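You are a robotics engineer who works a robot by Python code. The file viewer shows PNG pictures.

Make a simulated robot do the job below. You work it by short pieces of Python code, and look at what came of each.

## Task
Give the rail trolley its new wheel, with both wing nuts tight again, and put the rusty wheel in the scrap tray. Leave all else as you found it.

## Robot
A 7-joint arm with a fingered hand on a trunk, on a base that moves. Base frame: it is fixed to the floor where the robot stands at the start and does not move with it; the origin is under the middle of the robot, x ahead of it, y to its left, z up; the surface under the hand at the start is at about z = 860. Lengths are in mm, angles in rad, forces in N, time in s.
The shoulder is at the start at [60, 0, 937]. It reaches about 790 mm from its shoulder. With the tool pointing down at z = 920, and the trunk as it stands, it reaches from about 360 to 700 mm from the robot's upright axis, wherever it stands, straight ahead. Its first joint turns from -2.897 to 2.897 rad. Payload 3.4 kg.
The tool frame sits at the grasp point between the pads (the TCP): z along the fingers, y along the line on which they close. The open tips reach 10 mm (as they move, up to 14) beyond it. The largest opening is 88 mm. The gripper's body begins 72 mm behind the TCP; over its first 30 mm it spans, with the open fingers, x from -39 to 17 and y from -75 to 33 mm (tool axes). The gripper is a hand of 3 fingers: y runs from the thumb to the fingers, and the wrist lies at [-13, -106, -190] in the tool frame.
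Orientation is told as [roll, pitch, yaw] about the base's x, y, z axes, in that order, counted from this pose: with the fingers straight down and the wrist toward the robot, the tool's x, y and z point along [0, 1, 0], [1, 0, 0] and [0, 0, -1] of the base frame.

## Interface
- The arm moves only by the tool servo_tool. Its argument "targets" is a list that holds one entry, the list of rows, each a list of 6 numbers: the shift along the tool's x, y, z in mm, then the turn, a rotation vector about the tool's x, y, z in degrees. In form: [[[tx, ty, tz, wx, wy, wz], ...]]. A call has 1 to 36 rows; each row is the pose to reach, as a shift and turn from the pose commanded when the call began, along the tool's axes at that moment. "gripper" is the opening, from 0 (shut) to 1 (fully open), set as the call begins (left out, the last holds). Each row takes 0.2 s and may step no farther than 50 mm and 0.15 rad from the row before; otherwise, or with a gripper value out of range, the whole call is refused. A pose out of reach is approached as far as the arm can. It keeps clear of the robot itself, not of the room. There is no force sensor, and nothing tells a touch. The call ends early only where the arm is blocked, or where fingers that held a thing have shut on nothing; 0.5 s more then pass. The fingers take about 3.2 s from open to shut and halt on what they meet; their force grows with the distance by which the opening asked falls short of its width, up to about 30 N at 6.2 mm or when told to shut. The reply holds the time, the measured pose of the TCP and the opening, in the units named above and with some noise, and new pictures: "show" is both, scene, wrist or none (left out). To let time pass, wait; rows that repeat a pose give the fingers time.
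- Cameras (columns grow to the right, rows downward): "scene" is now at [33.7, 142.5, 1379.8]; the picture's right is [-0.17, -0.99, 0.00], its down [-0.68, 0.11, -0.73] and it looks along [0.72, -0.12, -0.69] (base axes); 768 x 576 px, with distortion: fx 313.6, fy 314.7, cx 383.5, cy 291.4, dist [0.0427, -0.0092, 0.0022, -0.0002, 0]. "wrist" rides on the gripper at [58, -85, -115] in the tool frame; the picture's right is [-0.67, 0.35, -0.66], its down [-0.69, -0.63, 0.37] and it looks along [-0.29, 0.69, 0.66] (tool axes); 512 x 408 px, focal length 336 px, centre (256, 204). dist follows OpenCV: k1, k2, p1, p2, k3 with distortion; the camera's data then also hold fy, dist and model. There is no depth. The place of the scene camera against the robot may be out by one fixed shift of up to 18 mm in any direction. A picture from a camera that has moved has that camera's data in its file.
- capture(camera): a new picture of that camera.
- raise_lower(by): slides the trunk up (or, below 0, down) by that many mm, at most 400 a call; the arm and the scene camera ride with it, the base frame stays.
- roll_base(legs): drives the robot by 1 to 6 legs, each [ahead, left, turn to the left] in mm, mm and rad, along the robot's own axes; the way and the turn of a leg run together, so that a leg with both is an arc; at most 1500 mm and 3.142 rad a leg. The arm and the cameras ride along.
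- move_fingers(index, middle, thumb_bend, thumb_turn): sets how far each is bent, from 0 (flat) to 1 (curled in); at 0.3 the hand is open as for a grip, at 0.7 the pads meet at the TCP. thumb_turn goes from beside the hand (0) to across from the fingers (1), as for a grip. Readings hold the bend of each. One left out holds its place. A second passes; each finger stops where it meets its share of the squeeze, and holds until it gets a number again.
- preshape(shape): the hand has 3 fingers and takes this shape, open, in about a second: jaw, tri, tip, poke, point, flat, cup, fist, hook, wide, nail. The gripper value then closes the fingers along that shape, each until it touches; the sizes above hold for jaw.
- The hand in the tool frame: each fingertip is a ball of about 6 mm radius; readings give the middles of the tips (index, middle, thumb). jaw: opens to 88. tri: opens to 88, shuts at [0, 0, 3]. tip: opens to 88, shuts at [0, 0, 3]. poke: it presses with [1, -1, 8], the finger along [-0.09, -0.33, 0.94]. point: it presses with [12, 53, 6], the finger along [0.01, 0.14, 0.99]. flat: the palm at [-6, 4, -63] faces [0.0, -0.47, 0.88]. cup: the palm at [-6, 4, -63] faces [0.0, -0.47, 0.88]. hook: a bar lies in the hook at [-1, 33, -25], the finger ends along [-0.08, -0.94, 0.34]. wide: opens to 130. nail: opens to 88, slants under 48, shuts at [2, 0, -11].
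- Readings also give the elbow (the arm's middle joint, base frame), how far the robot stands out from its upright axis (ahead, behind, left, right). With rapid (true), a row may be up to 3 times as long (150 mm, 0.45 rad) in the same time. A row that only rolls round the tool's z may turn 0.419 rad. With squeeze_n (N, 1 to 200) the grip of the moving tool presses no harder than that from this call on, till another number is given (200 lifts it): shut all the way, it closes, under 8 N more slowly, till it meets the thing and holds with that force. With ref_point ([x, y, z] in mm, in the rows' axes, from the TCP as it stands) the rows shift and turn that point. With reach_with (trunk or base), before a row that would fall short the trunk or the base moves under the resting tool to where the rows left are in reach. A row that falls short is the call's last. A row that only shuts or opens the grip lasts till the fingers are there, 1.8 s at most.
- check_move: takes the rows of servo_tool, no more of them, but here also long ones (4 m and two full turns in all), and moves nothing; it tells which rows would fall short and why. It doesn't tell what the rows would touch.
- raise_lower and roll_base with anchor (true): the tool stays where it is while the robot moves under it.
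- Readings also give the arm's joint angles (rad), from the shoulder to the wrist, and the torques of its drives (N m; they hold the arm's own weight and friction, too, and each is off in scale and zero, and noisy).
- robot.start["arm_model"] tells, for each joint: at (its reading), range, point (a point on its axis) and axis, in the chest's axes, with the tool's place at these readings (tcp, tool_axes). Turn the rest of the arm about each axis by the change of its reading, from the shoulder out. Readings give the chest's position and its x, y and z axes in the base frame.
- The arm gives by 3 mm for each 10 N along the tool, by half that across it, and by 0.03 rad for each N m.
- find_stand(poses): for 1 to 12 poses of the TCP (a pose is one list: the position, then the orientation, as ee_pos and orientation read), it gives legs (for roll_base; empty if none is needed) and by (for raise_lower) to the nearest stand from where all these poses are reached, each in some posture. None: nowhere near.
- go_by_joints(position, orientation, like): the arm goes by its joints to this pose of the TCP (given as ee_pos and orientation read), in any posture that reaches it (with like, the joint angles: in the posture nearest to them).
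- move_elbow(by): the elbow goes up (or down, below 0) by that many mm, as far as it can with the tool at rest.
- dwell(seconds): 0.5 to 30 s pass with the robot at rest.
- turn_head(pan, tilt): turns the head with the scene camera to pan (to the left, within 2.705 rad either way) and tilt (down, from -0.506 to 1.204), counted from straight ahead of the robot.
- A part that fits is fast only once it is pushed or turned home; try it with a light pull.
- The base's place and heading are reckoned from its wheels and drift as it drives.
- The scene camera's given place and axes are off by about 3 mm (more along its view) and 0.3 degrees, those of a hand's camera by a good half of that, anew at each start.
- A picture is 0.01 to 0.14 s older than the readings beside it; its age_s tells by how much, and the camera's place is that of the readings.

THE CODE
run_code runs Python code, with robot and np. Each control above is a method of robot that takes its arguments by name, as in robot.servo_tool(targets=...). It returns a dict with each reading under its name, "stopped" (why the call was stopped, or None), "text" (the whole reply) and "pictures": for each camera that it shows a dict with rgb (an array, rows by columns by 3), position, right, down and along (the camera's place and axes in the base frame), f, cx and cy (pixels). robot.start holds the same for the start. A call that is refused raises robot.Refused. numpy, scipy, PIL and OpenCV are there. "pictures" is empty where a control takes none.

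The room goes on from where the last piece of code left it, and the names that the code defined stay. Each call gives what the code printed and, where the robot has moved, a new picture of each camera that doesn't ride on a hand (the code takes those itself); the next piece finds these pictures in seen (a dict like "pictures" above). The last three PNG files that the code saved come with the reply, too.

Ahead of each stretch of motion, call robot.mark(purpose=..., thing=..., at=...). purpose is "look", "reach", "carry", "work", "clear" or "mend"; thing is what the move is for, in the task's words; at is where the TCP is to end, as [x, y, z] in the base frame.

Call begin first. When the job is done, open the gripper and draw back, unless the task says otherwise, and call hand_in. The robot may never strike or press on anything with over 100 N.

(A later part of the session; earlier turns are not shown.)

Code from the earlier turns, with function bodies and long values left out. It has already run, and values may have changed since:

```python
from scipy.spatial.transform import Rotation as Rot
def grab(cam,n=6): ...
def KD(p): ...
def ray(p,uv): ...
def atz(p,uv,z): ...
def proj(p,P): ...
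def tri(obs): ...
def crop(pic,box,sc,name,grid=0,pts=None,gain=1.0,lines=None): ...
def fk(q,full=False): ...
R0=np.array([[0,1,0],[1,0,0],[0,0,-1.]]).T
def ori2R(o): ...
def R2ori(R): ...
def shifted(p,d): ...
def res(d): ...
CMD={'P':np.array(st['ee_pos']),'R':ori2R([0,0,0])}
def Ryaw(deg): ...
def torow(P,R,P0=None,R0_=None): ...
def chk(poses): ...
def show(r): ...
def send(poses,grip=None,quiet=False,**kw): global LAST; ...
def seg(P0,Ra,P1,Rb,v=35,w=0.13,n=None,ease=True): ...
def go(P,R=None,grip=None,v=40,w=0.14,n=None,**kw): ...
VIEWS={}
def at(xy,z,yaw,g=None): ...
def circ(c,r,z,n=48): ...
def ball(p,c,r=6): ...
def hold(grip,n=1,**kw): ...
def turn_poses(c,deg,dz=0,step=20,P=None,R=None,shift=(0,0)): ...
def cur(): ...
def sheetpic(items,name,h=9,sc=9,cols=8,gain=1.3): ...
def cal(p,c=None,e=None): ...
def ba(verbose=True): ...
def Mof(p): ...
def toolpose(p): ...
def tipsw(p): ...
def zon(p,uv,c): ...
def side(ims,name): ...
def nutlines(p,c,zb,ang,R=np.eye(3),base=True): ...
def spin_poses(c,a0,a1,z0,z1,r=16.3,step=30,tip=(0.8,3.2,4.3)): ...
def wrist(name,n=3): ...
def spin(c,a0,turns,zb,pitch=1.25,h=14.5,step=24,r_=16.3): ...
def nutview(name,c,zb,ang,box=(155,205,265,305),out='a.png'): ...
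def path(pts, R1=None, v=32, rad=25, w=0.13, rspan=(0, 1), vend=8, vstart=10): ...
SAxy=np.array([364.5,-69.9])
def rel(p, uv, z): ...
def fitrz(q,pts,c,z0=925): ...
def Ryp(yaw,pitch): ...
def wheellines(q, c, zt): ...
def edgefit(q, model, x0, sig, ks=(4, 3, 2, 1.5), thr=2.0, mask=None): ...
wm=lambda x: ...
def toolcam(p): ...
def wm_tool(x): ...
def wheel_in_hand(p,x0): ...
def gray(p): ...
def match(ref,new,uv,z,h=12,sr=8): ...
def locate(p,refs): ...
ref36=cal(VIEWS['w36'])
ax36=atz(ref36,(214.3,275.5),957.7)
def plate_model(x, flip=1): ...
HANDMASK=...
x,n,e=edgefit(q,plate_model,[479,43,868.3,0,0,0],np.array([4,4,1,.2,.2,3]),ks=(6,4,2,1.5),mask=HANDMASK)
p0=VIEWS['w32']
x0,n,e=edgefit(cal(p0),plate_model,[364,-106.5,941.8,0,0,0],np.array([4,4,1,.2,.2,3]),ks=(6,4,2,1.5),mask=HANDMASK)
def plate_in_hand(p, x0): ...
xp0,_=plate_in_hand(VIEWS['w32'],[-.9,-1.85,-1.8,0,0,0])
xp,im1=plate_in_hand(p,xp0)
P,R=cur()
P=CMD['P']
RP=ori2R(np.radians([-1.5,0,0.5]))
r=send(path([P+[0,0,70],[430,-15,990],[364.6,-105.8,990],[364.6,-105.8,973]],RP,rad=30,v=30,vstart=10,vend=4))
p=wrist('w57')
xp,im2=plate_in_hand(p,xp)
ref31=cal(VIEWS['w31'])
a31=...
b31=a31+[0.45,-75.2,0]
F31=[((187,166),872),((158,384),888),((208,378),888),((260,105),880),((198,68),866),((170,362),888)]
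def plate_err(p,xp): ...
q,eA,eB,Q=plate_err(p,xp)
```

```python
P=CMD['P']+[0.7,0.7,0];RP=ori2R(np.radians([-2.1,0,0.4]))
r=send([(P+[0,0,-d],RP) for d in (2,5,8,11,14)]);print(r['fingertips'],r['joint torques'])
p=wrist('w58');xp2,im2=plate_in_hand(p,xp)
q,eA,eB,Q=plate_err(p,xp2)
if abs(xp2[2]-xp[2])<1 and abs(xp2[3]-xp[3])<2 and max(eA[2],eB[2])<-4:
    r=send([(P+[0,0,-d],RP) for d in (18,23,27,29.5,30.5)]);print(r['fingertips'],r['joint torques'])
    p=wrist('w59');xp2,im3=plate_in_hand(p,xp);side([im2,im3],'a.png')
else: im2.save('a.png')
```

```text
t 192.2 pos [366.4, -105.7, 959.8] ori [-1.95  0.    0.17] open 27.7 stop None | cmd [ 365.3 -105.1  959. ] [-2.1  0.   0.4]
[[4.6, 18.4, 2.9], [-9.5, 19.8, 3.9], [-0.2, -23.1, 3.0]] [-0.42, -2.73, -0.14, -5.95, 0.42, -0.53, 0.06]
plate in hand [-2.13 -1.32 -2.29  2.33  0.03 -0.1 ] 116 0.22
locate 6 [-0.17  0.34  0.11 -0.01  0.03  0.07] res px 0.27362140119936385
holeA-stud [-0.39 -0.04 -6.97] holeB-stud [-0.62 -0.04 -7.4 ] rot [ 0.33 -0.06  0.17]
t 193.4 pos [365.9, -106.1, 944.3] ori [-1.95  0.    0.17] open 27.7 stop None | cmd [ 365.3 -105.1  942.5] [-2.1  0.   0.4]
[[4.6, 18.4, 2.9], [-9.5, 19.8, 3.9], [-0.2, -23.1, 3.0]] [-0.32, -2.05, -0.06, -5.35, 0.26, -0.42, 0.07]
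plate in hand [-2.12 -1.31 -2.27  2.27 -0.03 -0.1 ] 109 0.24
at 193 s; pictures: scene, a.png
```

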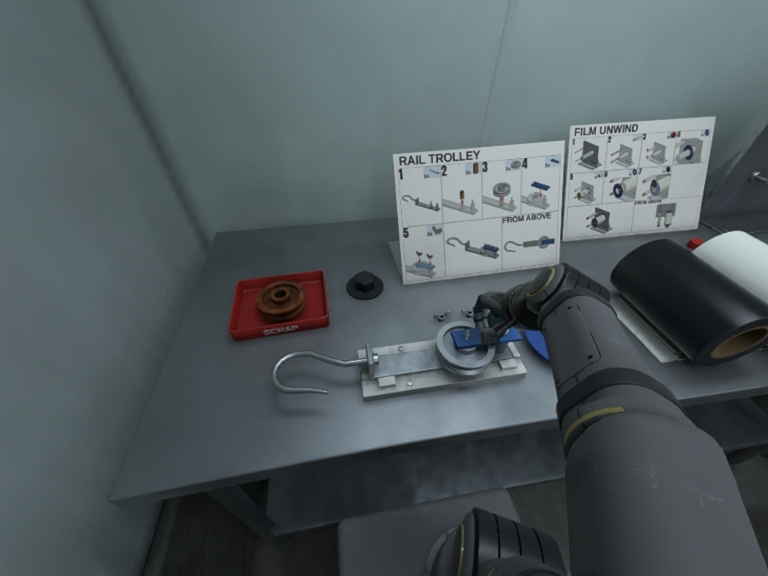

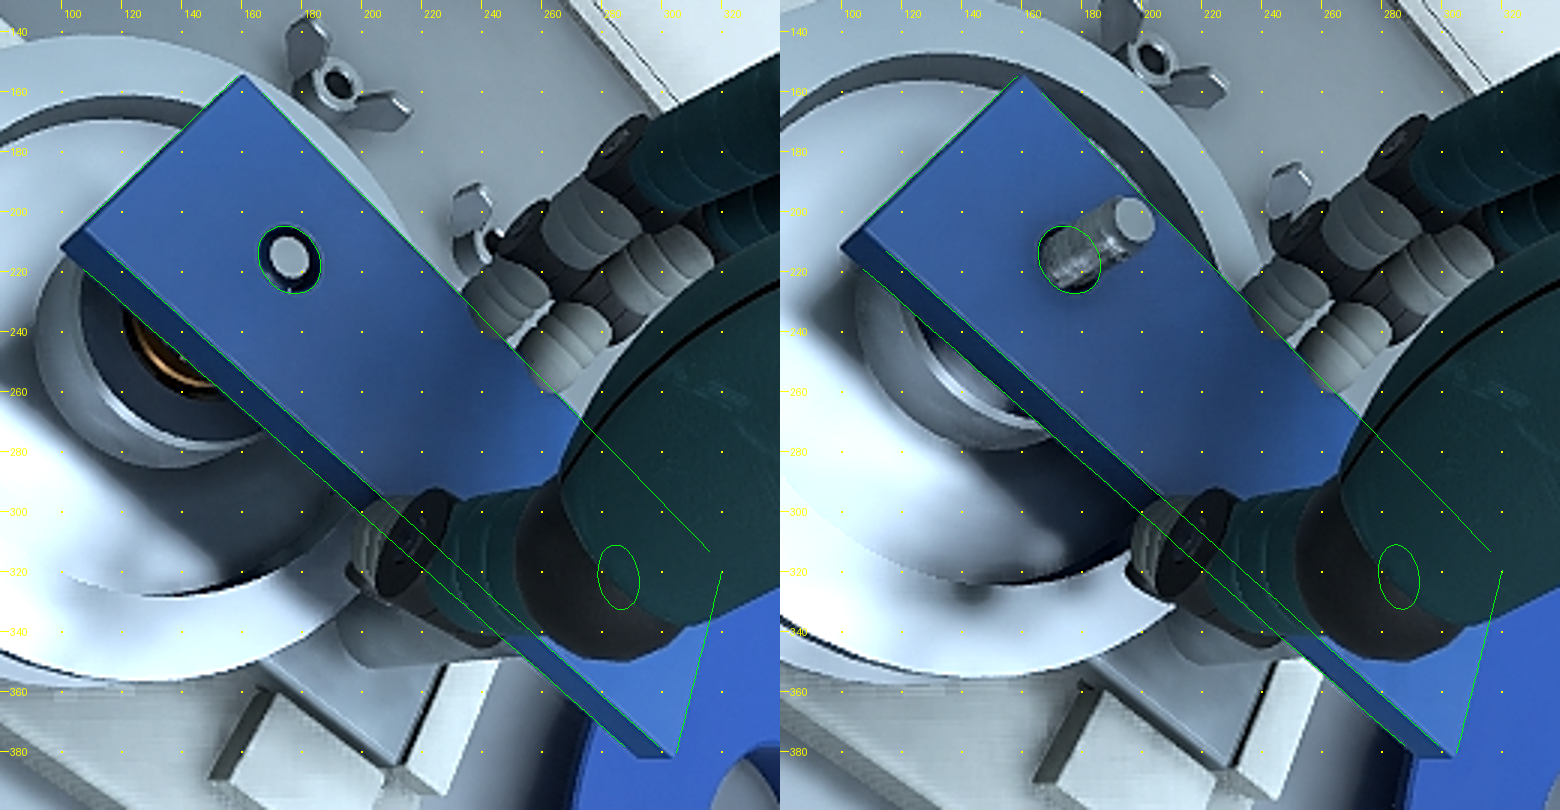

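```python
robot.mark(purpose='clear',thing='blue plate',at=[365,-105,985])
r=hold(0.52,squeeze_n=200)
robot.mark(purpose='reach',thing='left wing nut',at=[479,-66,870.5])
P=CMD['P']
r=send(path([P+[0,0,45],[478.5,-66,985],[478.5,-66,886]],8,rspan=(0.15,0.7),rad=22,vstart=6,vend=5))
WING=np.array([(6.5,10),(11.5,21),(17.2,21),(19.6,18),(19.2,10.5),(11,3),(8.2,3)])
def nut_model(x):
    Q=Rot.from_rotvec(np.radians([x[3],x[4],0])).as_matrix()@Rot.from_euler('z',x[5],degrees=True).as_matrix()
    L=[circ((0,0),8.0,10,40),circ((0,0),4.6,10,30)];t=np.linspace(.12,.88,6)[:,None]
    for sg in(1,-1):
        for th in(1.9,-1.9):
            W=np.stack([sg*WING[:,0],th+0*WING[:,0],WING[:,1]],1)
            for i in range(5 if th>0 else 3): L.append(W[i]*(1-t)+W[i+1]*t)
    return [l@Q.T+x[:3] for l in L]
p=wrist('w60');q=cal(p)
best=min((edgefit(q,nut_model,[480+dx,-68+dy,861,0,0,a],np.array([3,3,.5,.1,.1,10]),ks=(3,2,1.5,1.5),mask=[(180,330),(190,305),(260,295),(300,330),(240,370)]) for dx in(-1,1) for dy in(-1,1) for a in (100,)),key=lambda t:t[2]);x=best[0];print(best,x[:3]-toolpose(p)[0])
side([crop(p,(170,215,280,325),7,'t.jpg',10,gain=1.5),crop(p,(170,215,280,325),7,'t.jpg',10,gain=1.5,lines=[proj(q,L) for L in nut_model(x)])],'a.png')
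S2=grab('scene',8);crop(S2,(425,305,545,385),10,'b.png',10,gain=1.3)
```

```text
t 194.8 pos [366.1, -105.5, 942.3] ori [-1.95  0.    0.17] open 45.3 stop None | cmd [ 365.3 -105.1  942.5] [-2.1  0.   0.4]
t 197.4 pos [480.8, -66.4, 886.7] ori [-0.06 -0.17  8.02] open 45.3 stop None | cmd [478.5 -66.  886. ] [0. 0. 8.]
(array([478.58, -68.09, 861.45,  -0.01,   0.03,  94.89]), 117, 0.3208579455340036) [ -0.13  -2.37 -26.19]
at 197 s; pictures: scene, a.png, b.png
```

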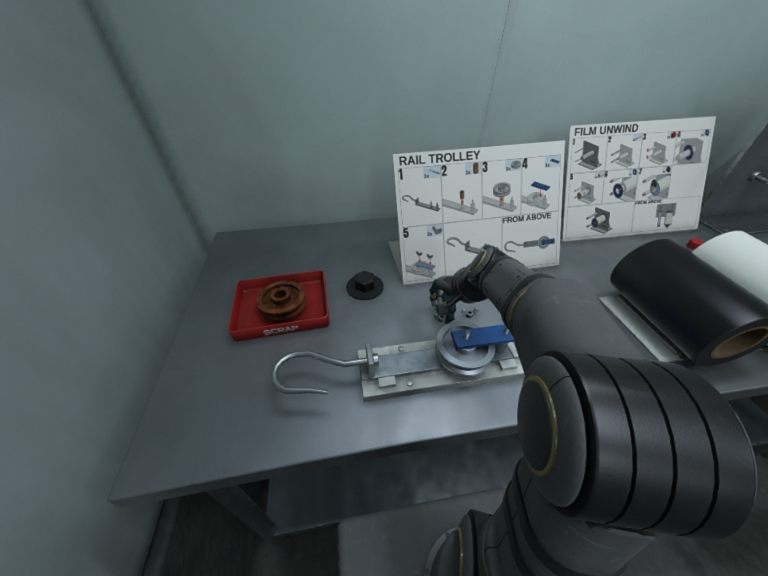

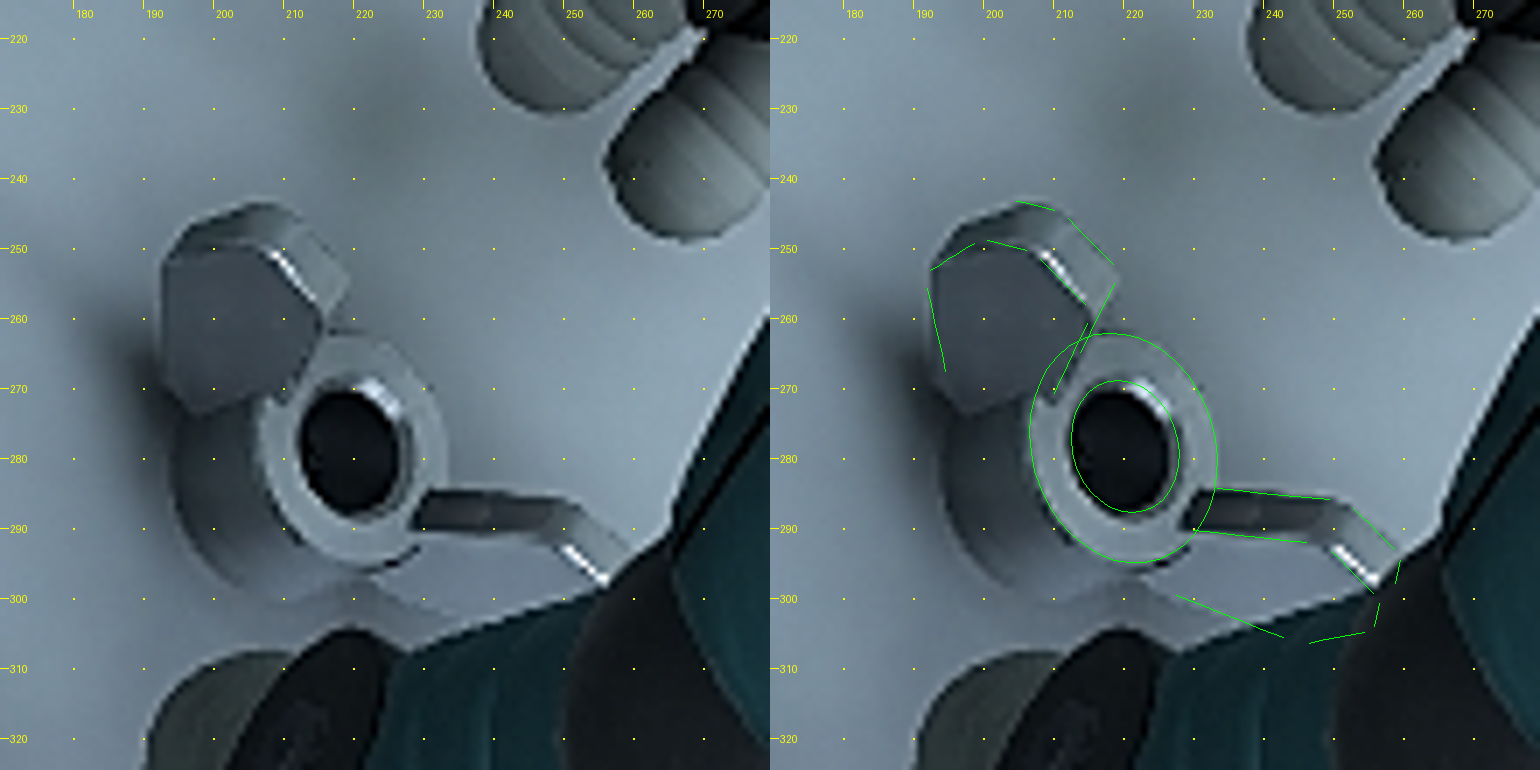

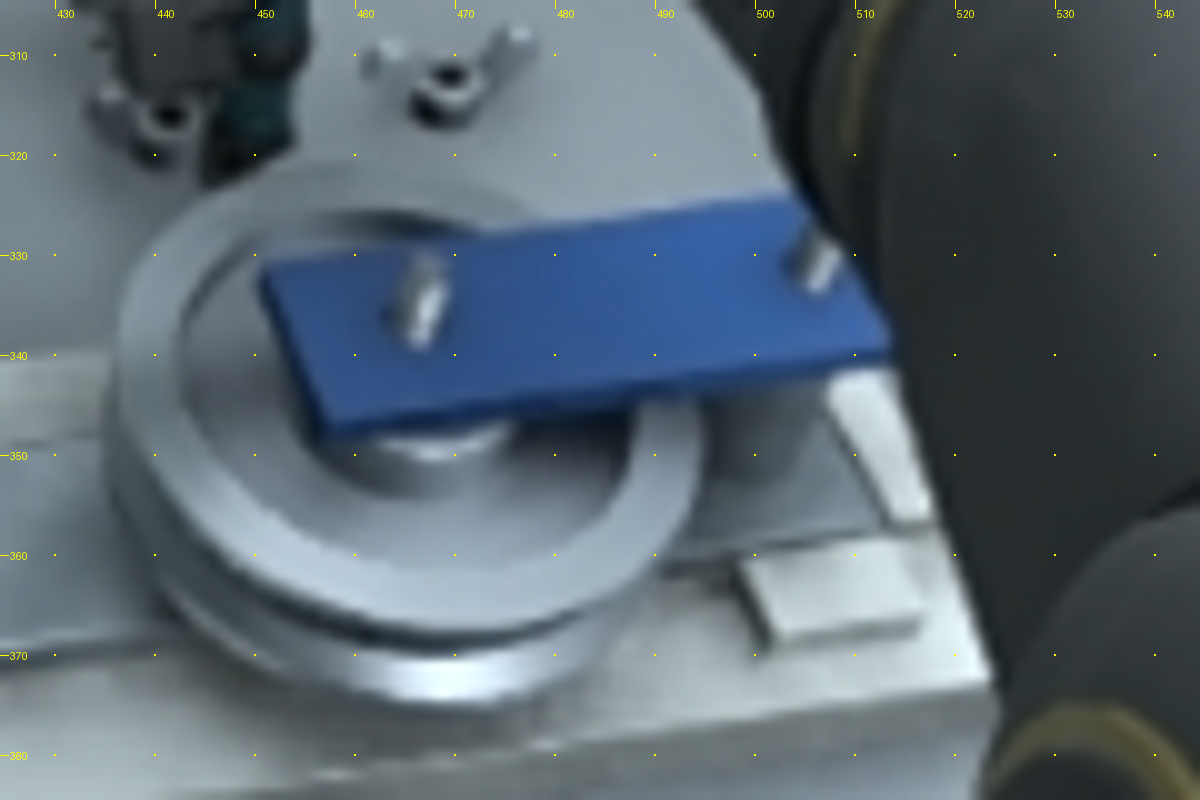

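```python
r=go([478.5,-66.7,870.2],5,grip=0.36,n=3);print(r['joint torques'])
r=hold(0.0,squeeze_n=8);print(r['fingertips'],r['joint torques'])
THUMB=[(207,285),(215,272),(240,270),(268,272),(300,230),(330,330),(215,330)]
def basecam(p):
    q=toolcam(p)
    for k in('position','right','down','along'): q[k]=R0@q[k]
    return q
def nut_in_hand(p,x0):
    q=basecam(p);x0=np.array(x0,float)
    x,n,e=min((edgefit(q,nut_model,x0+[dx,dy,0,0,0,0],np.array([2,2,.5,3,3,10]),ks=(3,2,1.5,1.5),mask=THUMB) for dx,dy in((0,0),(1,0),(-1,0),(0,-1.5))),key=lambda t:t[2]/t[1]);print('nut in hand',x,n,round(e,2))
    return x,crop(p,(185,215,285,315),7,'t.jpg',10,gain=1.5,lines=[proj(q,L) for L in nut_model(x)])
p=wrist('w61');xn,im1=nut_in_hand(p,[-.3,-1.6,-9.5,0,0,90])
assert 6<r['opening']<16
robot.mark(purpose='carry',thing='left wing nut',at=[364,-68,956])
P,R=cur()
r=send([(P+[0,0,d],R) for d in (3,9,17,25)]);print(r['fingertips'],r['joint torques'])
p=wrist('w62');xn,im2=nut_in_hand(p,xn)
side([im1,im2],'a.png')
```

```text
t 198.7 pos [478.9, -67.4, 870.5] ori [-0.23 -0.11  5.39] open 29.1 stop None | cmd [478.5 -66.7 870.2] [0. 0. 5.]
[-0.17, -6.17, 0.05, -4.58, 0.12, -0.26, 0.11]
t 200.4 pos [479.0, -67.5, 870.5] ori [-0.23 -0.11  5.27] open 10.1 stop None | cmd [478.5 -66.7 870.2] [0. 0. 5.]
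[[5.1, 9.2, 3.1], [-10.3, 10.4, 2.6], [0.2, -12.6, 1.7]] [-0.23, -6.15, 0.1, -4.86, 0.14, -0.29, 0.08]
nut in hand [-1.96 -2.25 -8.19  0.87  1.58 87.16] 70 0.25
t 201.8 pos [481.6, -66.7, 894.7] ori [-0.23 -0.11  5.27] open 10.3 stop None | cmd [478.5 -66.7 895.2] [0. 0. 5.]
[[5.1, 9.2, 3.1], [-10.3, 10.4, 2.6], [0.0, -12.9, 1.6]] [-0.1, -6.33, 0.0, -5.32, 0.1, -0.22, 0.11]
nut in hand [-0.97 -2.86 -8.12  0.28 -1.04 88.05] 61 0.28
at 202 s; pictures: scene, a.png
```

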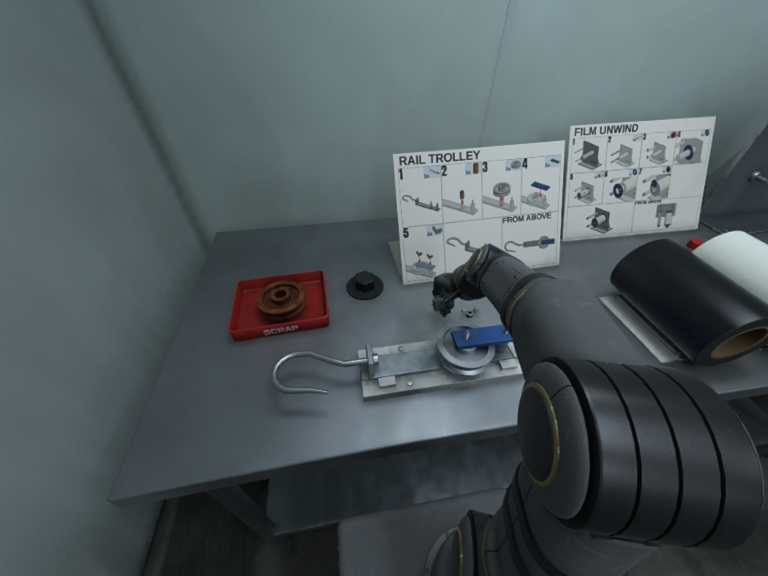

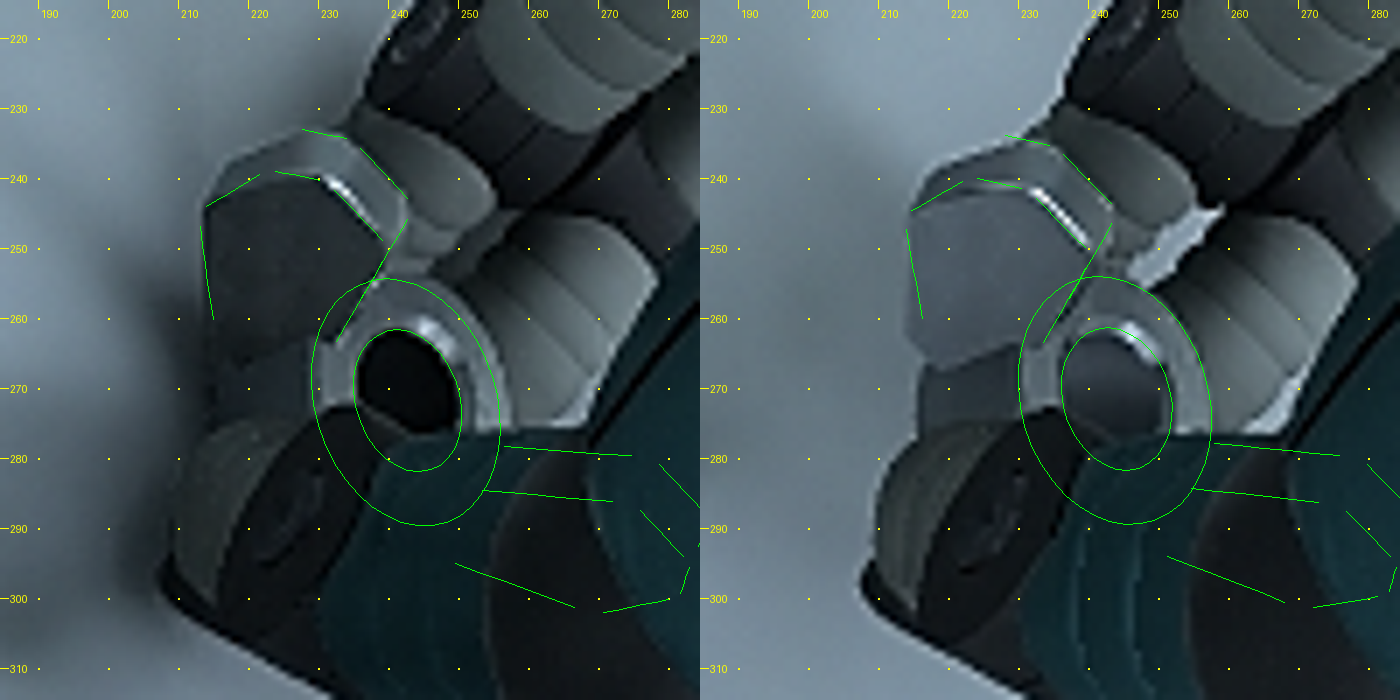

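```python
P=CMD['P']
r=send(path([P+[0,0,70],[440,-66,990],[364.2,-65.8,990],[364.2,-65.8,973]],0,rad=30,v=30,vstart=10,vend=4));print(r['fingertips'],r['joint torques'])
p=wrist('w63');xn,im1=nut_in_hand(p,np.r_[xn[:2],-9.3,0,0,xn[5]])
F36b=[((48,145),885),((226,95),866),((308,359),957.7),((185,50),865),((258,248),868),((225,392),888)]
q,Pt,Rt=locate(p,[(ref36,F36b)])
Qn=Rot.from_rotvec(np.radians([xn[3],xn[4],0])).as_matrix();uv=proj(basecam(p),xn[:3]+Qn@[0,0,10])[0]
top=atz(q,uv,Pt[2]+0.7);print(uv,top-ax36,Pt-ax36)
im2=crop(p,(165,215,265,315),7,'t.jpg',10,gain=1.5,lines=[proj(q,circ(ax36,4,z)) for z in(941.8,950,955)])
side([im1,im2],'a.png')
```

```text
t 204.3 pos [363.7, -67.4, 973.6] ori [-0.23 -0.17  0.23] open 10.0 stop None | cmd [364.2 -65.8 973. ] [0. 0. 0.]
[[5.1, 9.2, 3.1], [-9.2, 10.1, 2.3], [1.5, -12.9, 2.0]] [-0.15, -1.65, 0.0, -5.0, 0.19, -0.39, 0.11]
nut in hand [-0.41 -3.07 -9.16 -0.73 -0.2  89.51] 70 0.25
locate 3 [ 1.02 -0.08  0.4   0.02 -0.05  0.1 ] res px 0.21938671247679054
[243.39 270.77] [-1.28  1.2  17.66] [-0.96  4.22 16.96]
at 204 s; pictures: scene, a.png
```

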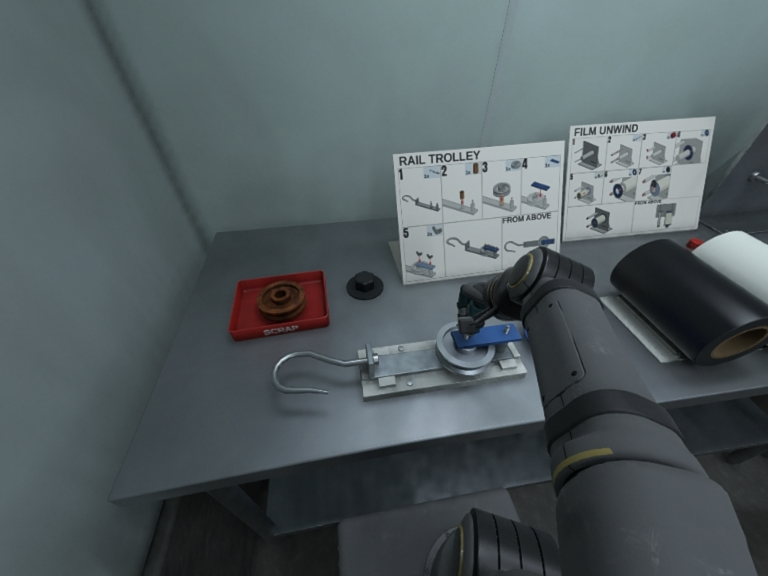

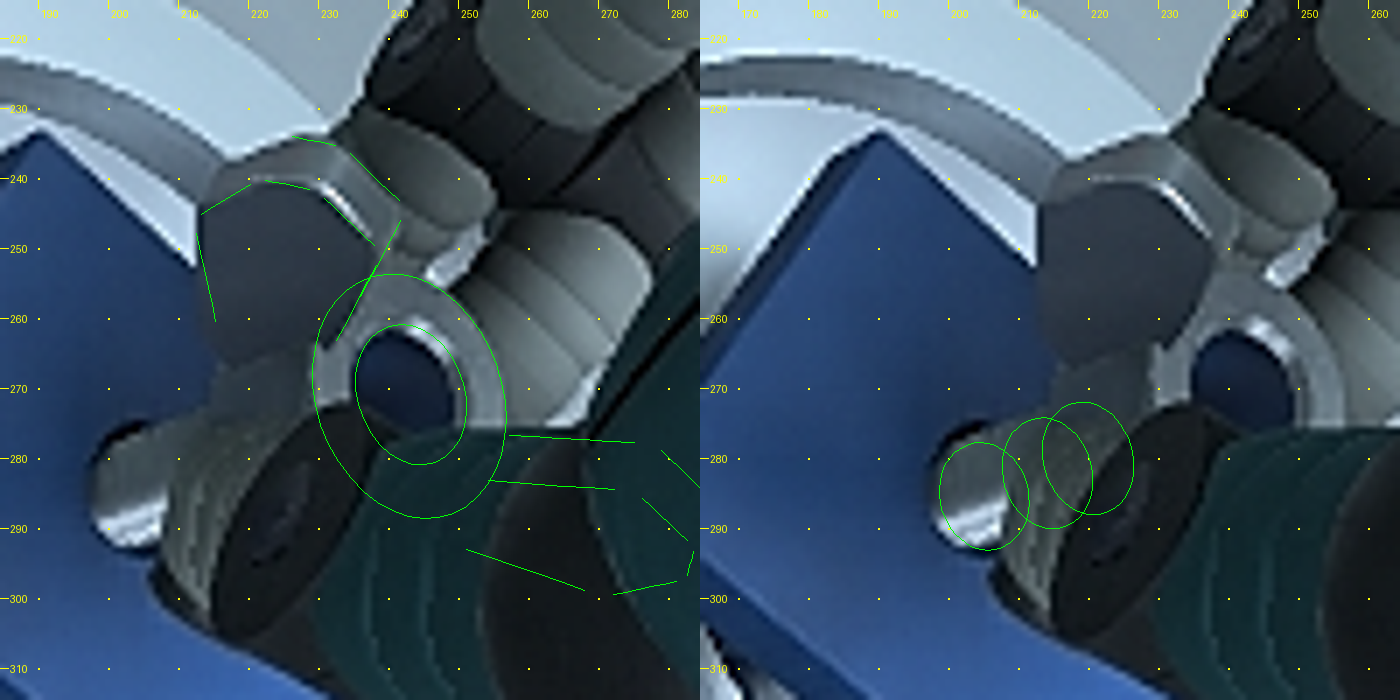

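```python
P=CMD['P']+[1.0,-1.0,0];R=CMD['R']
r=send([(P+[0,0,-d],R) for d in (1.5,3.5,5.5,7.5,10,13)]);print(r['fingertips'],r['joint torques'])
p=wrist('w64');xn2,im1=nut_in_hand(p,xn)
q,Pt,Rt=locate(p,[(ref36,F36b)]);print(Pt-ax36)
im2=crop(p,(185,215,285,315),7,'t.jpg',10,gain=1.7,lines=[proj(q,circ(ax36,4,941.8))])
side([im1,im2],'a.png')
```

```text
t 206.0 pos [365.4, -68.0, 960.1] ori [-0.23 -0.17  0.23] open 10.0 stop None | cmd [365.2 -66.8 960. ] [0. 0. 0.]
[[5.1, 9.2, 3.1], [-9.2, 10.1, 2.3], [1.5, -12.9, 2.0]] [-0.39, -1.48, -0.26, -5.12, 0.21, -0.4, 0.03]
nut in hand [-1.55 -2.4  -9.14  1.06  1.66 89.08] 66 0.22
locate 3 [ 0.9   0.84  1.1   0.03 -0.05  0.11] res px 0.158527670441714
[0.97 2.79 3.37]
at 206 s; pictures: scene, a.png
```

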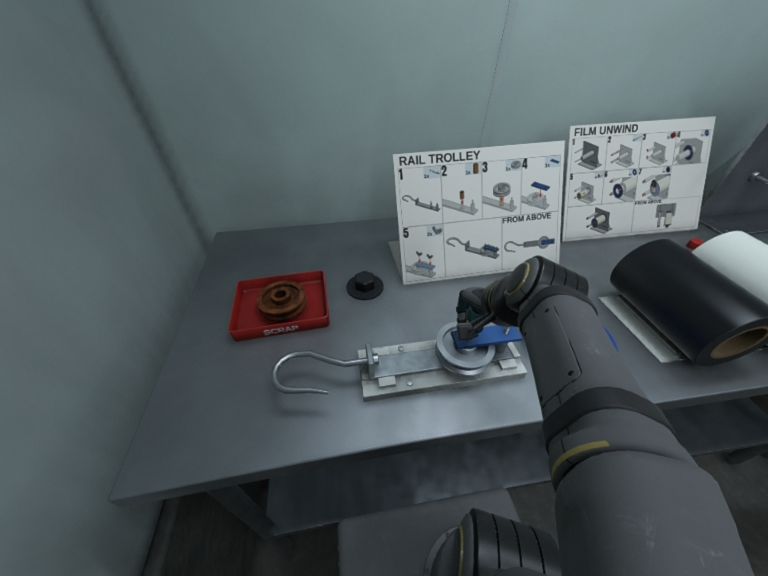

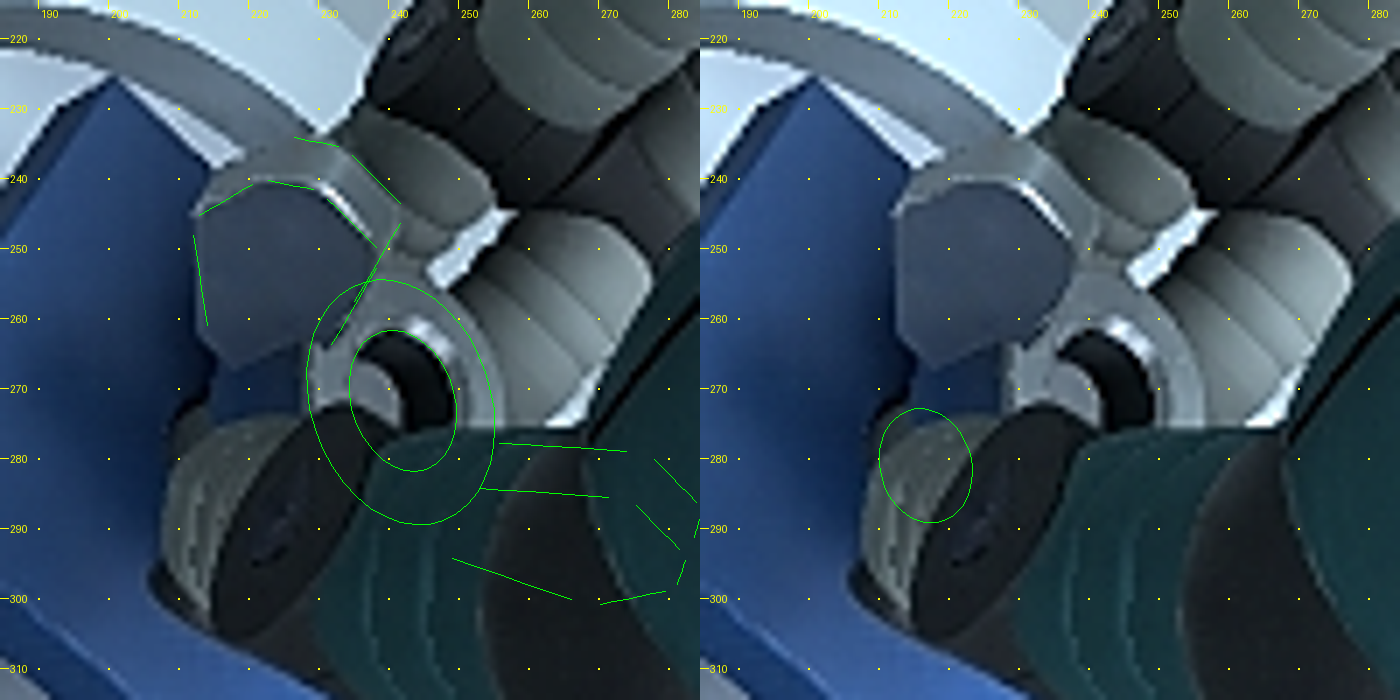

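```python
robot.mark(purpose='work',thing='left wing nut',at=[366,-71,954])
P,R=cur();P=P+[-0.3,0,0];cA=np.array([364.1,-69.4])
ps=[(P+[0,0,-3],R),(P+[0,0,-5.5],R)]+turn_poses(cA,-120,-0.5,step=12,P=P+[0,0,-5.5],R=R)
t=chk(ps);assert 'every row' in t,t
r=send(ps);print(r['fingertips'],r['joint torques'])
p=nutview('w65',SAxy,946.8,-30,box=(180,210,290,320));print(toolpose(p)[0])
```

```text
t 209.8 pos [367.5, -71.1, 955.6] ori [   0.34   -0.11 -119.92] open 9.4 stop None | cmd [365.95 -71.39 954.  ] [   0.    0. -120.]
[[5.3, 8.3, 2.9], [-9.2, 9.2, 2.8], [0.0, -11.7, 2.6]] [-0.08, -3.42, -0.59, -4.47, -0.69, 0.22, 0.09]
[366.65 -72.63 954.88]
at 210 s; pictures: scene, a.png
```

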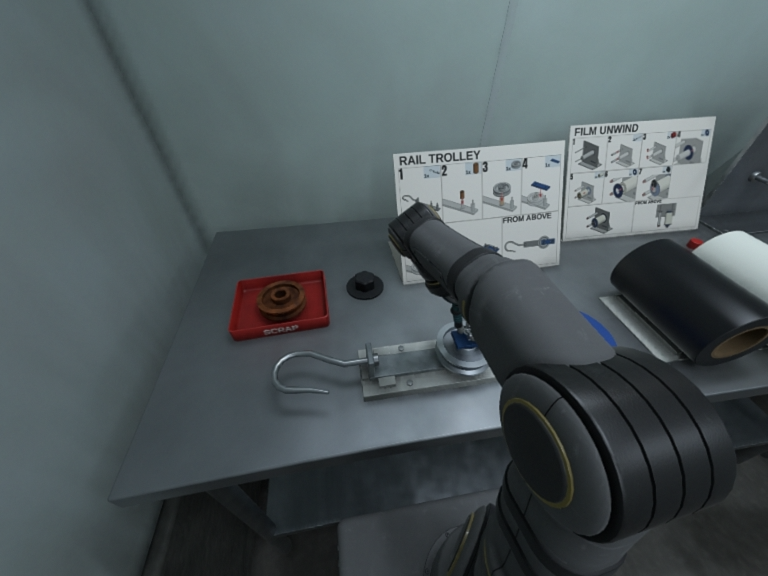

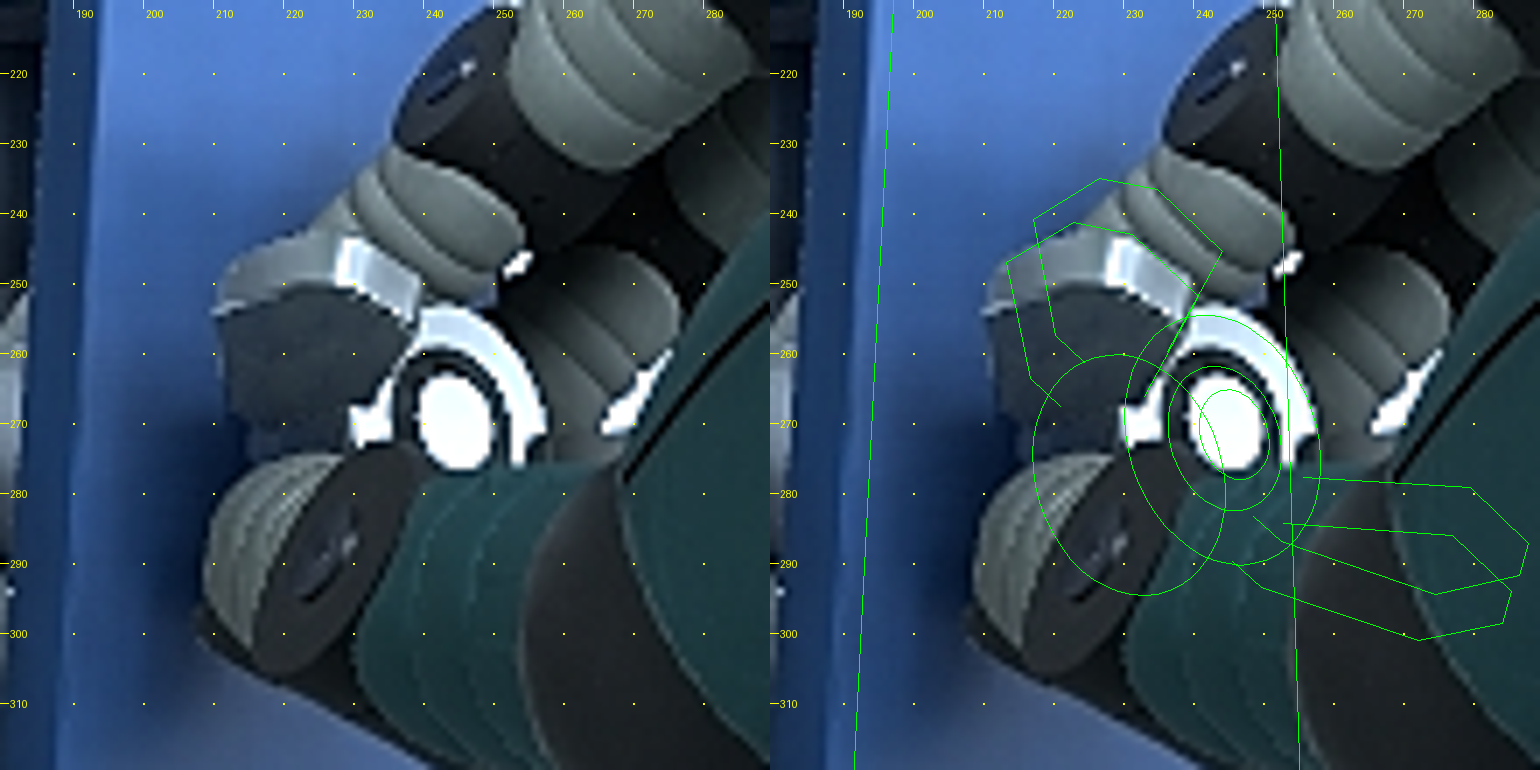

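```python
robot.mark(purpose='clear',thing='left wing nut',at=[366,-71,990])
r=hold(0.38,squeeze_n=200)
robot.mark(purpose='reach',thing='right wing nut',at=[480,-131,870.5])
P,R=cur()
P1=P+[0,0,30]
ps=[(P+[0,0,6],R),(P+[0,0,18],R),(P1,R)]
save=dict(CMD);CMD['P']=P1;ps+=path([[479.3,-130.3,985],[479.3,-130.3,886]],0,rspan=(0,0.85),rad=40,vstart=10,vend=5,w=0.14);CMD.update(save)
r=send(ps)
p=wrist('w66');q=cal(p)
best=min((edgefit(q,nut_model,[480.5+dx,-132.5+dy,861,0,0,a],np.array([3,3,.5,.1,.1,10]),ks=(3,2,1.5,1.5),mask=[(180,330),(195,295),(260,288),(300,330),(240,370)]) for dx in(-1,1) for dy in(-1,1) for a in (88,)),key=lambda t:t[2]/t[1]);x=best[0];print(best,x[:3]-toolpose(p)[0])
side([crop(p,(170,215,280,325),7,'t.jpg',10,gain=1.5),crop(p,(170,215,280,325),7,'t.jpg',10,gain=1.5,lines=[proj(q,L) for L in nut_model(x)])],'a.png')
```

```text
t 211.4 pos [368.1, -74.1, 954.8] ori [   0.23   -0.11 -119.92] open 32.2 stop None | cmd [365.95 -71.39 954.  ] [   0.    0. -120.]
t 216.2 pos [480.2, -131.1, 886.5] ori [-0.11  0.11  0.06] open 32.3 stop None | cmd [ 479.3 -130.3  886. ] [0. 0. 0.]
(array([ 479.08, -132.08,  863.49,    0.02,    0.01,   90.88]), 113, 0.3758583405084698) [  0.06  -1.27 -23.83]
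at 216 s; pictures: scene, a.png
```

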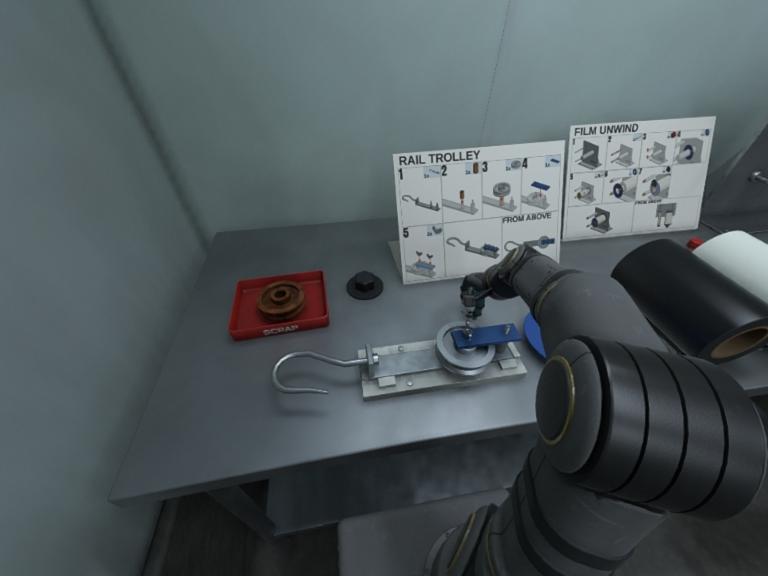

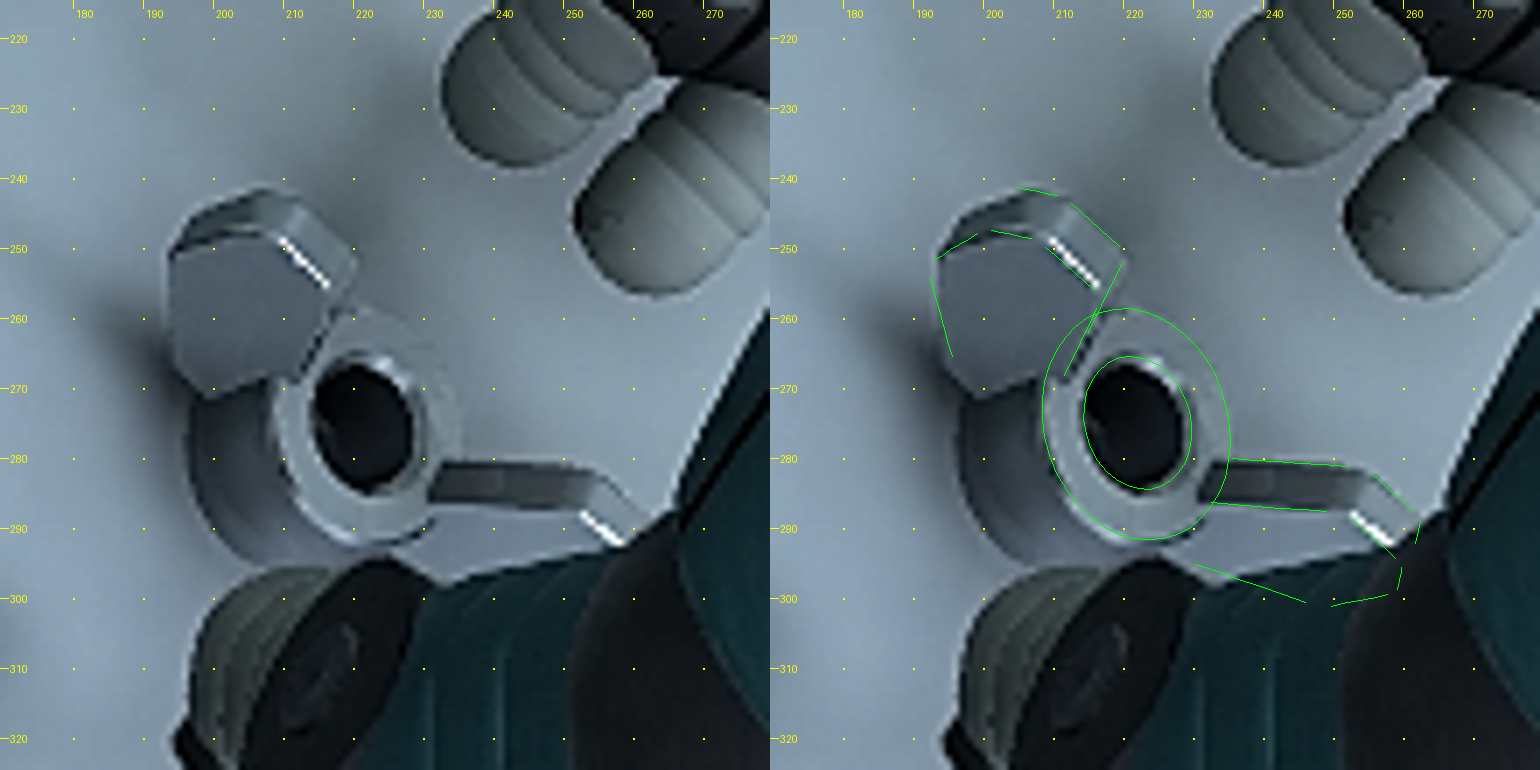

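```python
r=go([480.4,-130.6,870.3],1,n=3);print(r['joint torques'])
r=hold(0.0,squeeze_n=8);print(r['fingertips'],r['joint torques'])
p=wrist('w67');xn,im0=nut_in_hand(p,[-.3,-2,-9.3,0,0,90])
assert 7<r['opening']<16
robot.mark(purpose='carry',thing='right wing nut',at=[364,-143,956])
P,R=cur()
r=send(path([P+[0,0,85],[445,-138,990],[364.6,-141.7,990],[364.6,-141.7,973]],0,rad=30,v=30,vstart=2,vend=4));print(r['fingertips'],r['joint torques'])
p=wrist('w68');xn,im1=nut_in_hand(p,np.r_[xn[:2],-9.3,0,0,xn[5]])
ref12=cal(VIEWS['w12']);b12=np.r_[edgefit(ref12,lambda x:[circ(x,3.0,957.7,24)],atz(ref12,(223.8,274.3),957.7)[:2],np.array([3,3.]),ks=(1.5,1.5))[0],957.7]
side([crop(p,(0,0,512,408),1.8,'t.jpg',40,gain=1.2),crop(VIEWS['w12'],(0,0,512,408),1.8,'t.jpg',40,gain=1.2)],'b.png')
side([im0,im1],'a.png')
```

```text
t 217.2 pos [482.4, -131.9, 871.5] ori [-0.11  0.17  0.8 ] open 32.3 stop None | cmd [ 480.4 -130.6  870.3] [0. 0. 1.]
[-0.11, -5.9, 0.45, -4.56, 0.26, -0.31, 0.02]
t 218.9 pos [481.4, -132.6, 870.6] ori [-0.11  0.06  0.8 ] open 6.2 stop None | cmd [ 480.4 -130.6  870.3] [0. 0. 1.]
[[5.1, 6.1, 4.6], [-9.4, 9.2, 4.2], [-0.5, -13.3, 3.5]] [0.15, -6.04, 0.13, -4.36, 0.09, -0.2, 0.01]
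nut in hand [-2.17 -2.24 -8.79 -0.01 14.53 99.84] 62 0.43
Traceback (most recent call last):
  File "code74", line 5, in <module>
    assert 7<r['opening']<16
           ^^^^^^^^^^^^^^^^^
AssertionError
at 219 s; pictures: scene
```

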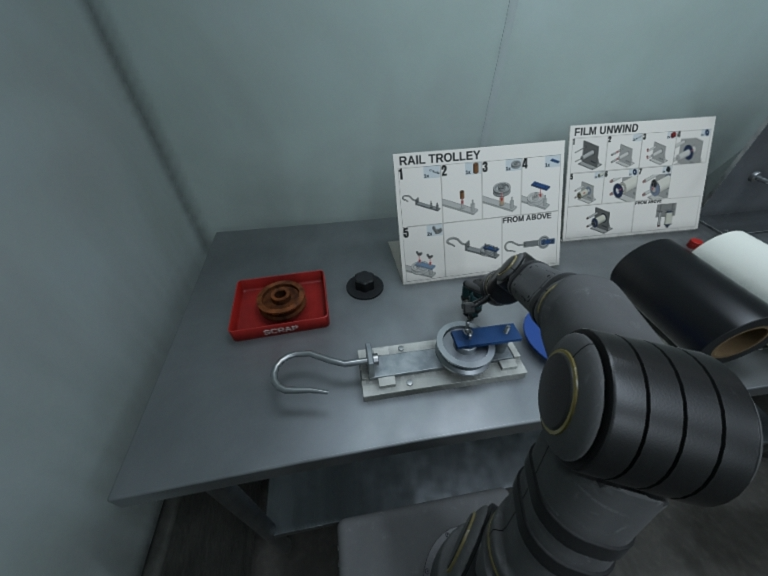

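```python
p=wrist('w67b');xn,im1=nut_in_hand(p,[-.3,-2,-9.3,0,0,90])
side([crop(VIEWS['w67'],(185,215,285,315),6,'t.jpg',10,gain=2),crop(p,(185,215,285,315),6,'t.jpg',10,gain=2),crop(VIEWS['w61'],(185,215,285,315),6,'t.jpg',10,gain=2)],'a.png')
```

```text
nut in hand [-6.34  0.59 -3.96  4.61  8.53 93.45] 49 0.28
at 219 s; pictures: a.png
```

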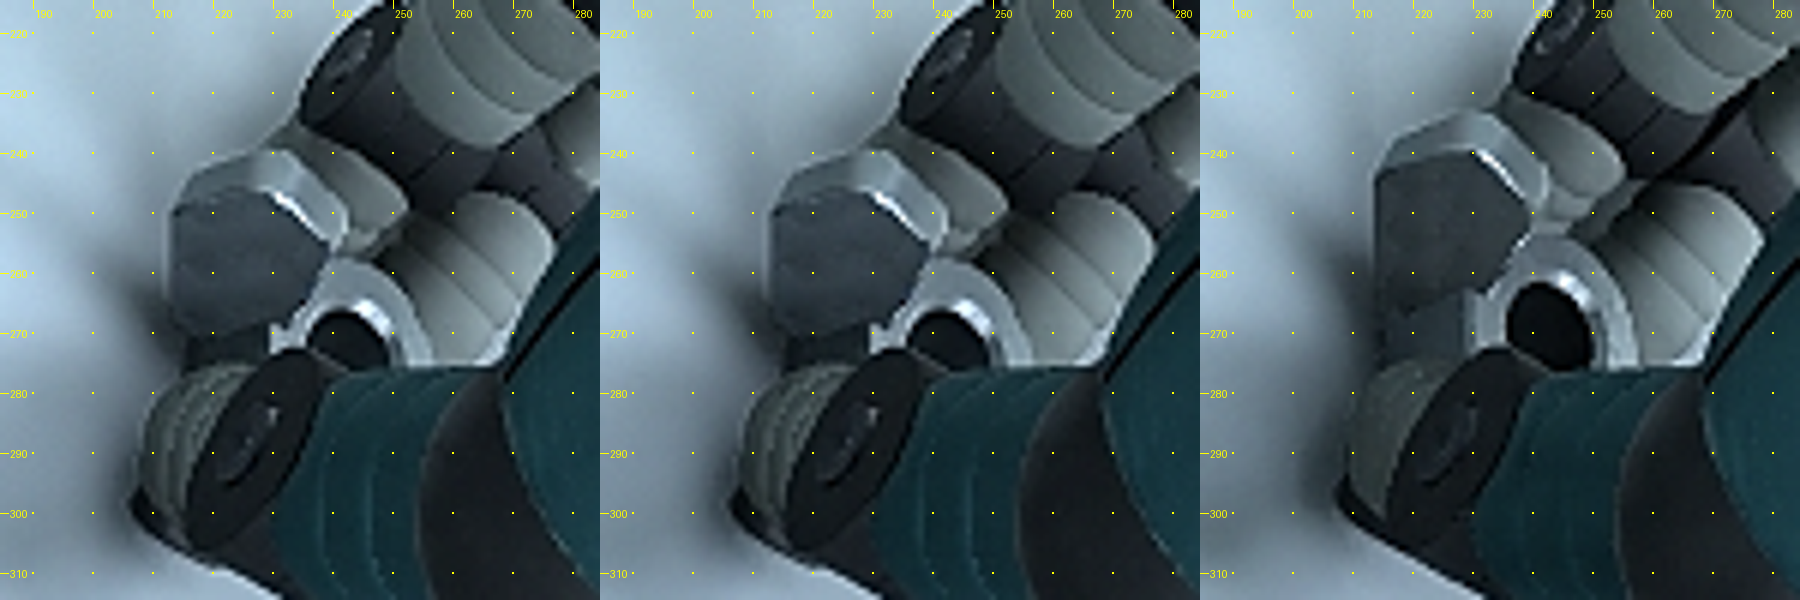

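```python
robot.mark(purpose='carry',thing='right wing nut',at=[364,-143,956])
P,R=cur()
r=send([(P+[0,0,d],R) for d in (3,9,17,25)]);print(r['fingertips'],r['joint torques'])
def nut_in_hand(p,x0,st=2):
    q=basecam(p);x0=np.array(x0,float)
    x,n,e=min((edgefit(q,nut_model,x0+[dx,dy,0,0,0,0],np.array([2,2,.05,st,st,10]),ks=(2.5,2,1.5,1.5),mask=THUMB) for dx,dy in((0,0),(1,0),(-1,0),(0,-1))),key=lambda t:t[2]/t[1]);print('nut in hand',x,n,round(e,2))
    return x,crop(p,(185,215,285,315),7,'t.jpg',10,gain=1.8,lines=[proj(q,L) for L in nut_model(x)])
xn,im0=nut_in_hand(VIEWS['w67b'],[-2,-4,-9.3,0,0,90],0.05)
p=wrist('w68');xn,im1=nut_in_hand(p,xn)
side([im0,im1],'a.png')
```

```text
t 220.2 pos [482.2, -130.0, 895.3] ori [-0.23  0.06  0.8 ] open 7.1 stop None | cmd [ 480.4 -130.6  895.3] [0. 0. 1.]
[[4.5, 5.7, 2.8], [-8.7, 8.8, 2.6], [0.0, -13.7, 2.6]] [-0.33, -6.65, 0.13, -5.3, 0.09, -0.22, 0.12]
nut in hand [-2.63 -4.27 -9.3  -0.   -0.   88.61] 63 0.24
nut in hand [-2.22 -3.24 -9.3   3.66 -0.67 95.56] 61 0.33
at 220 s; pictures: scene, a.png
```

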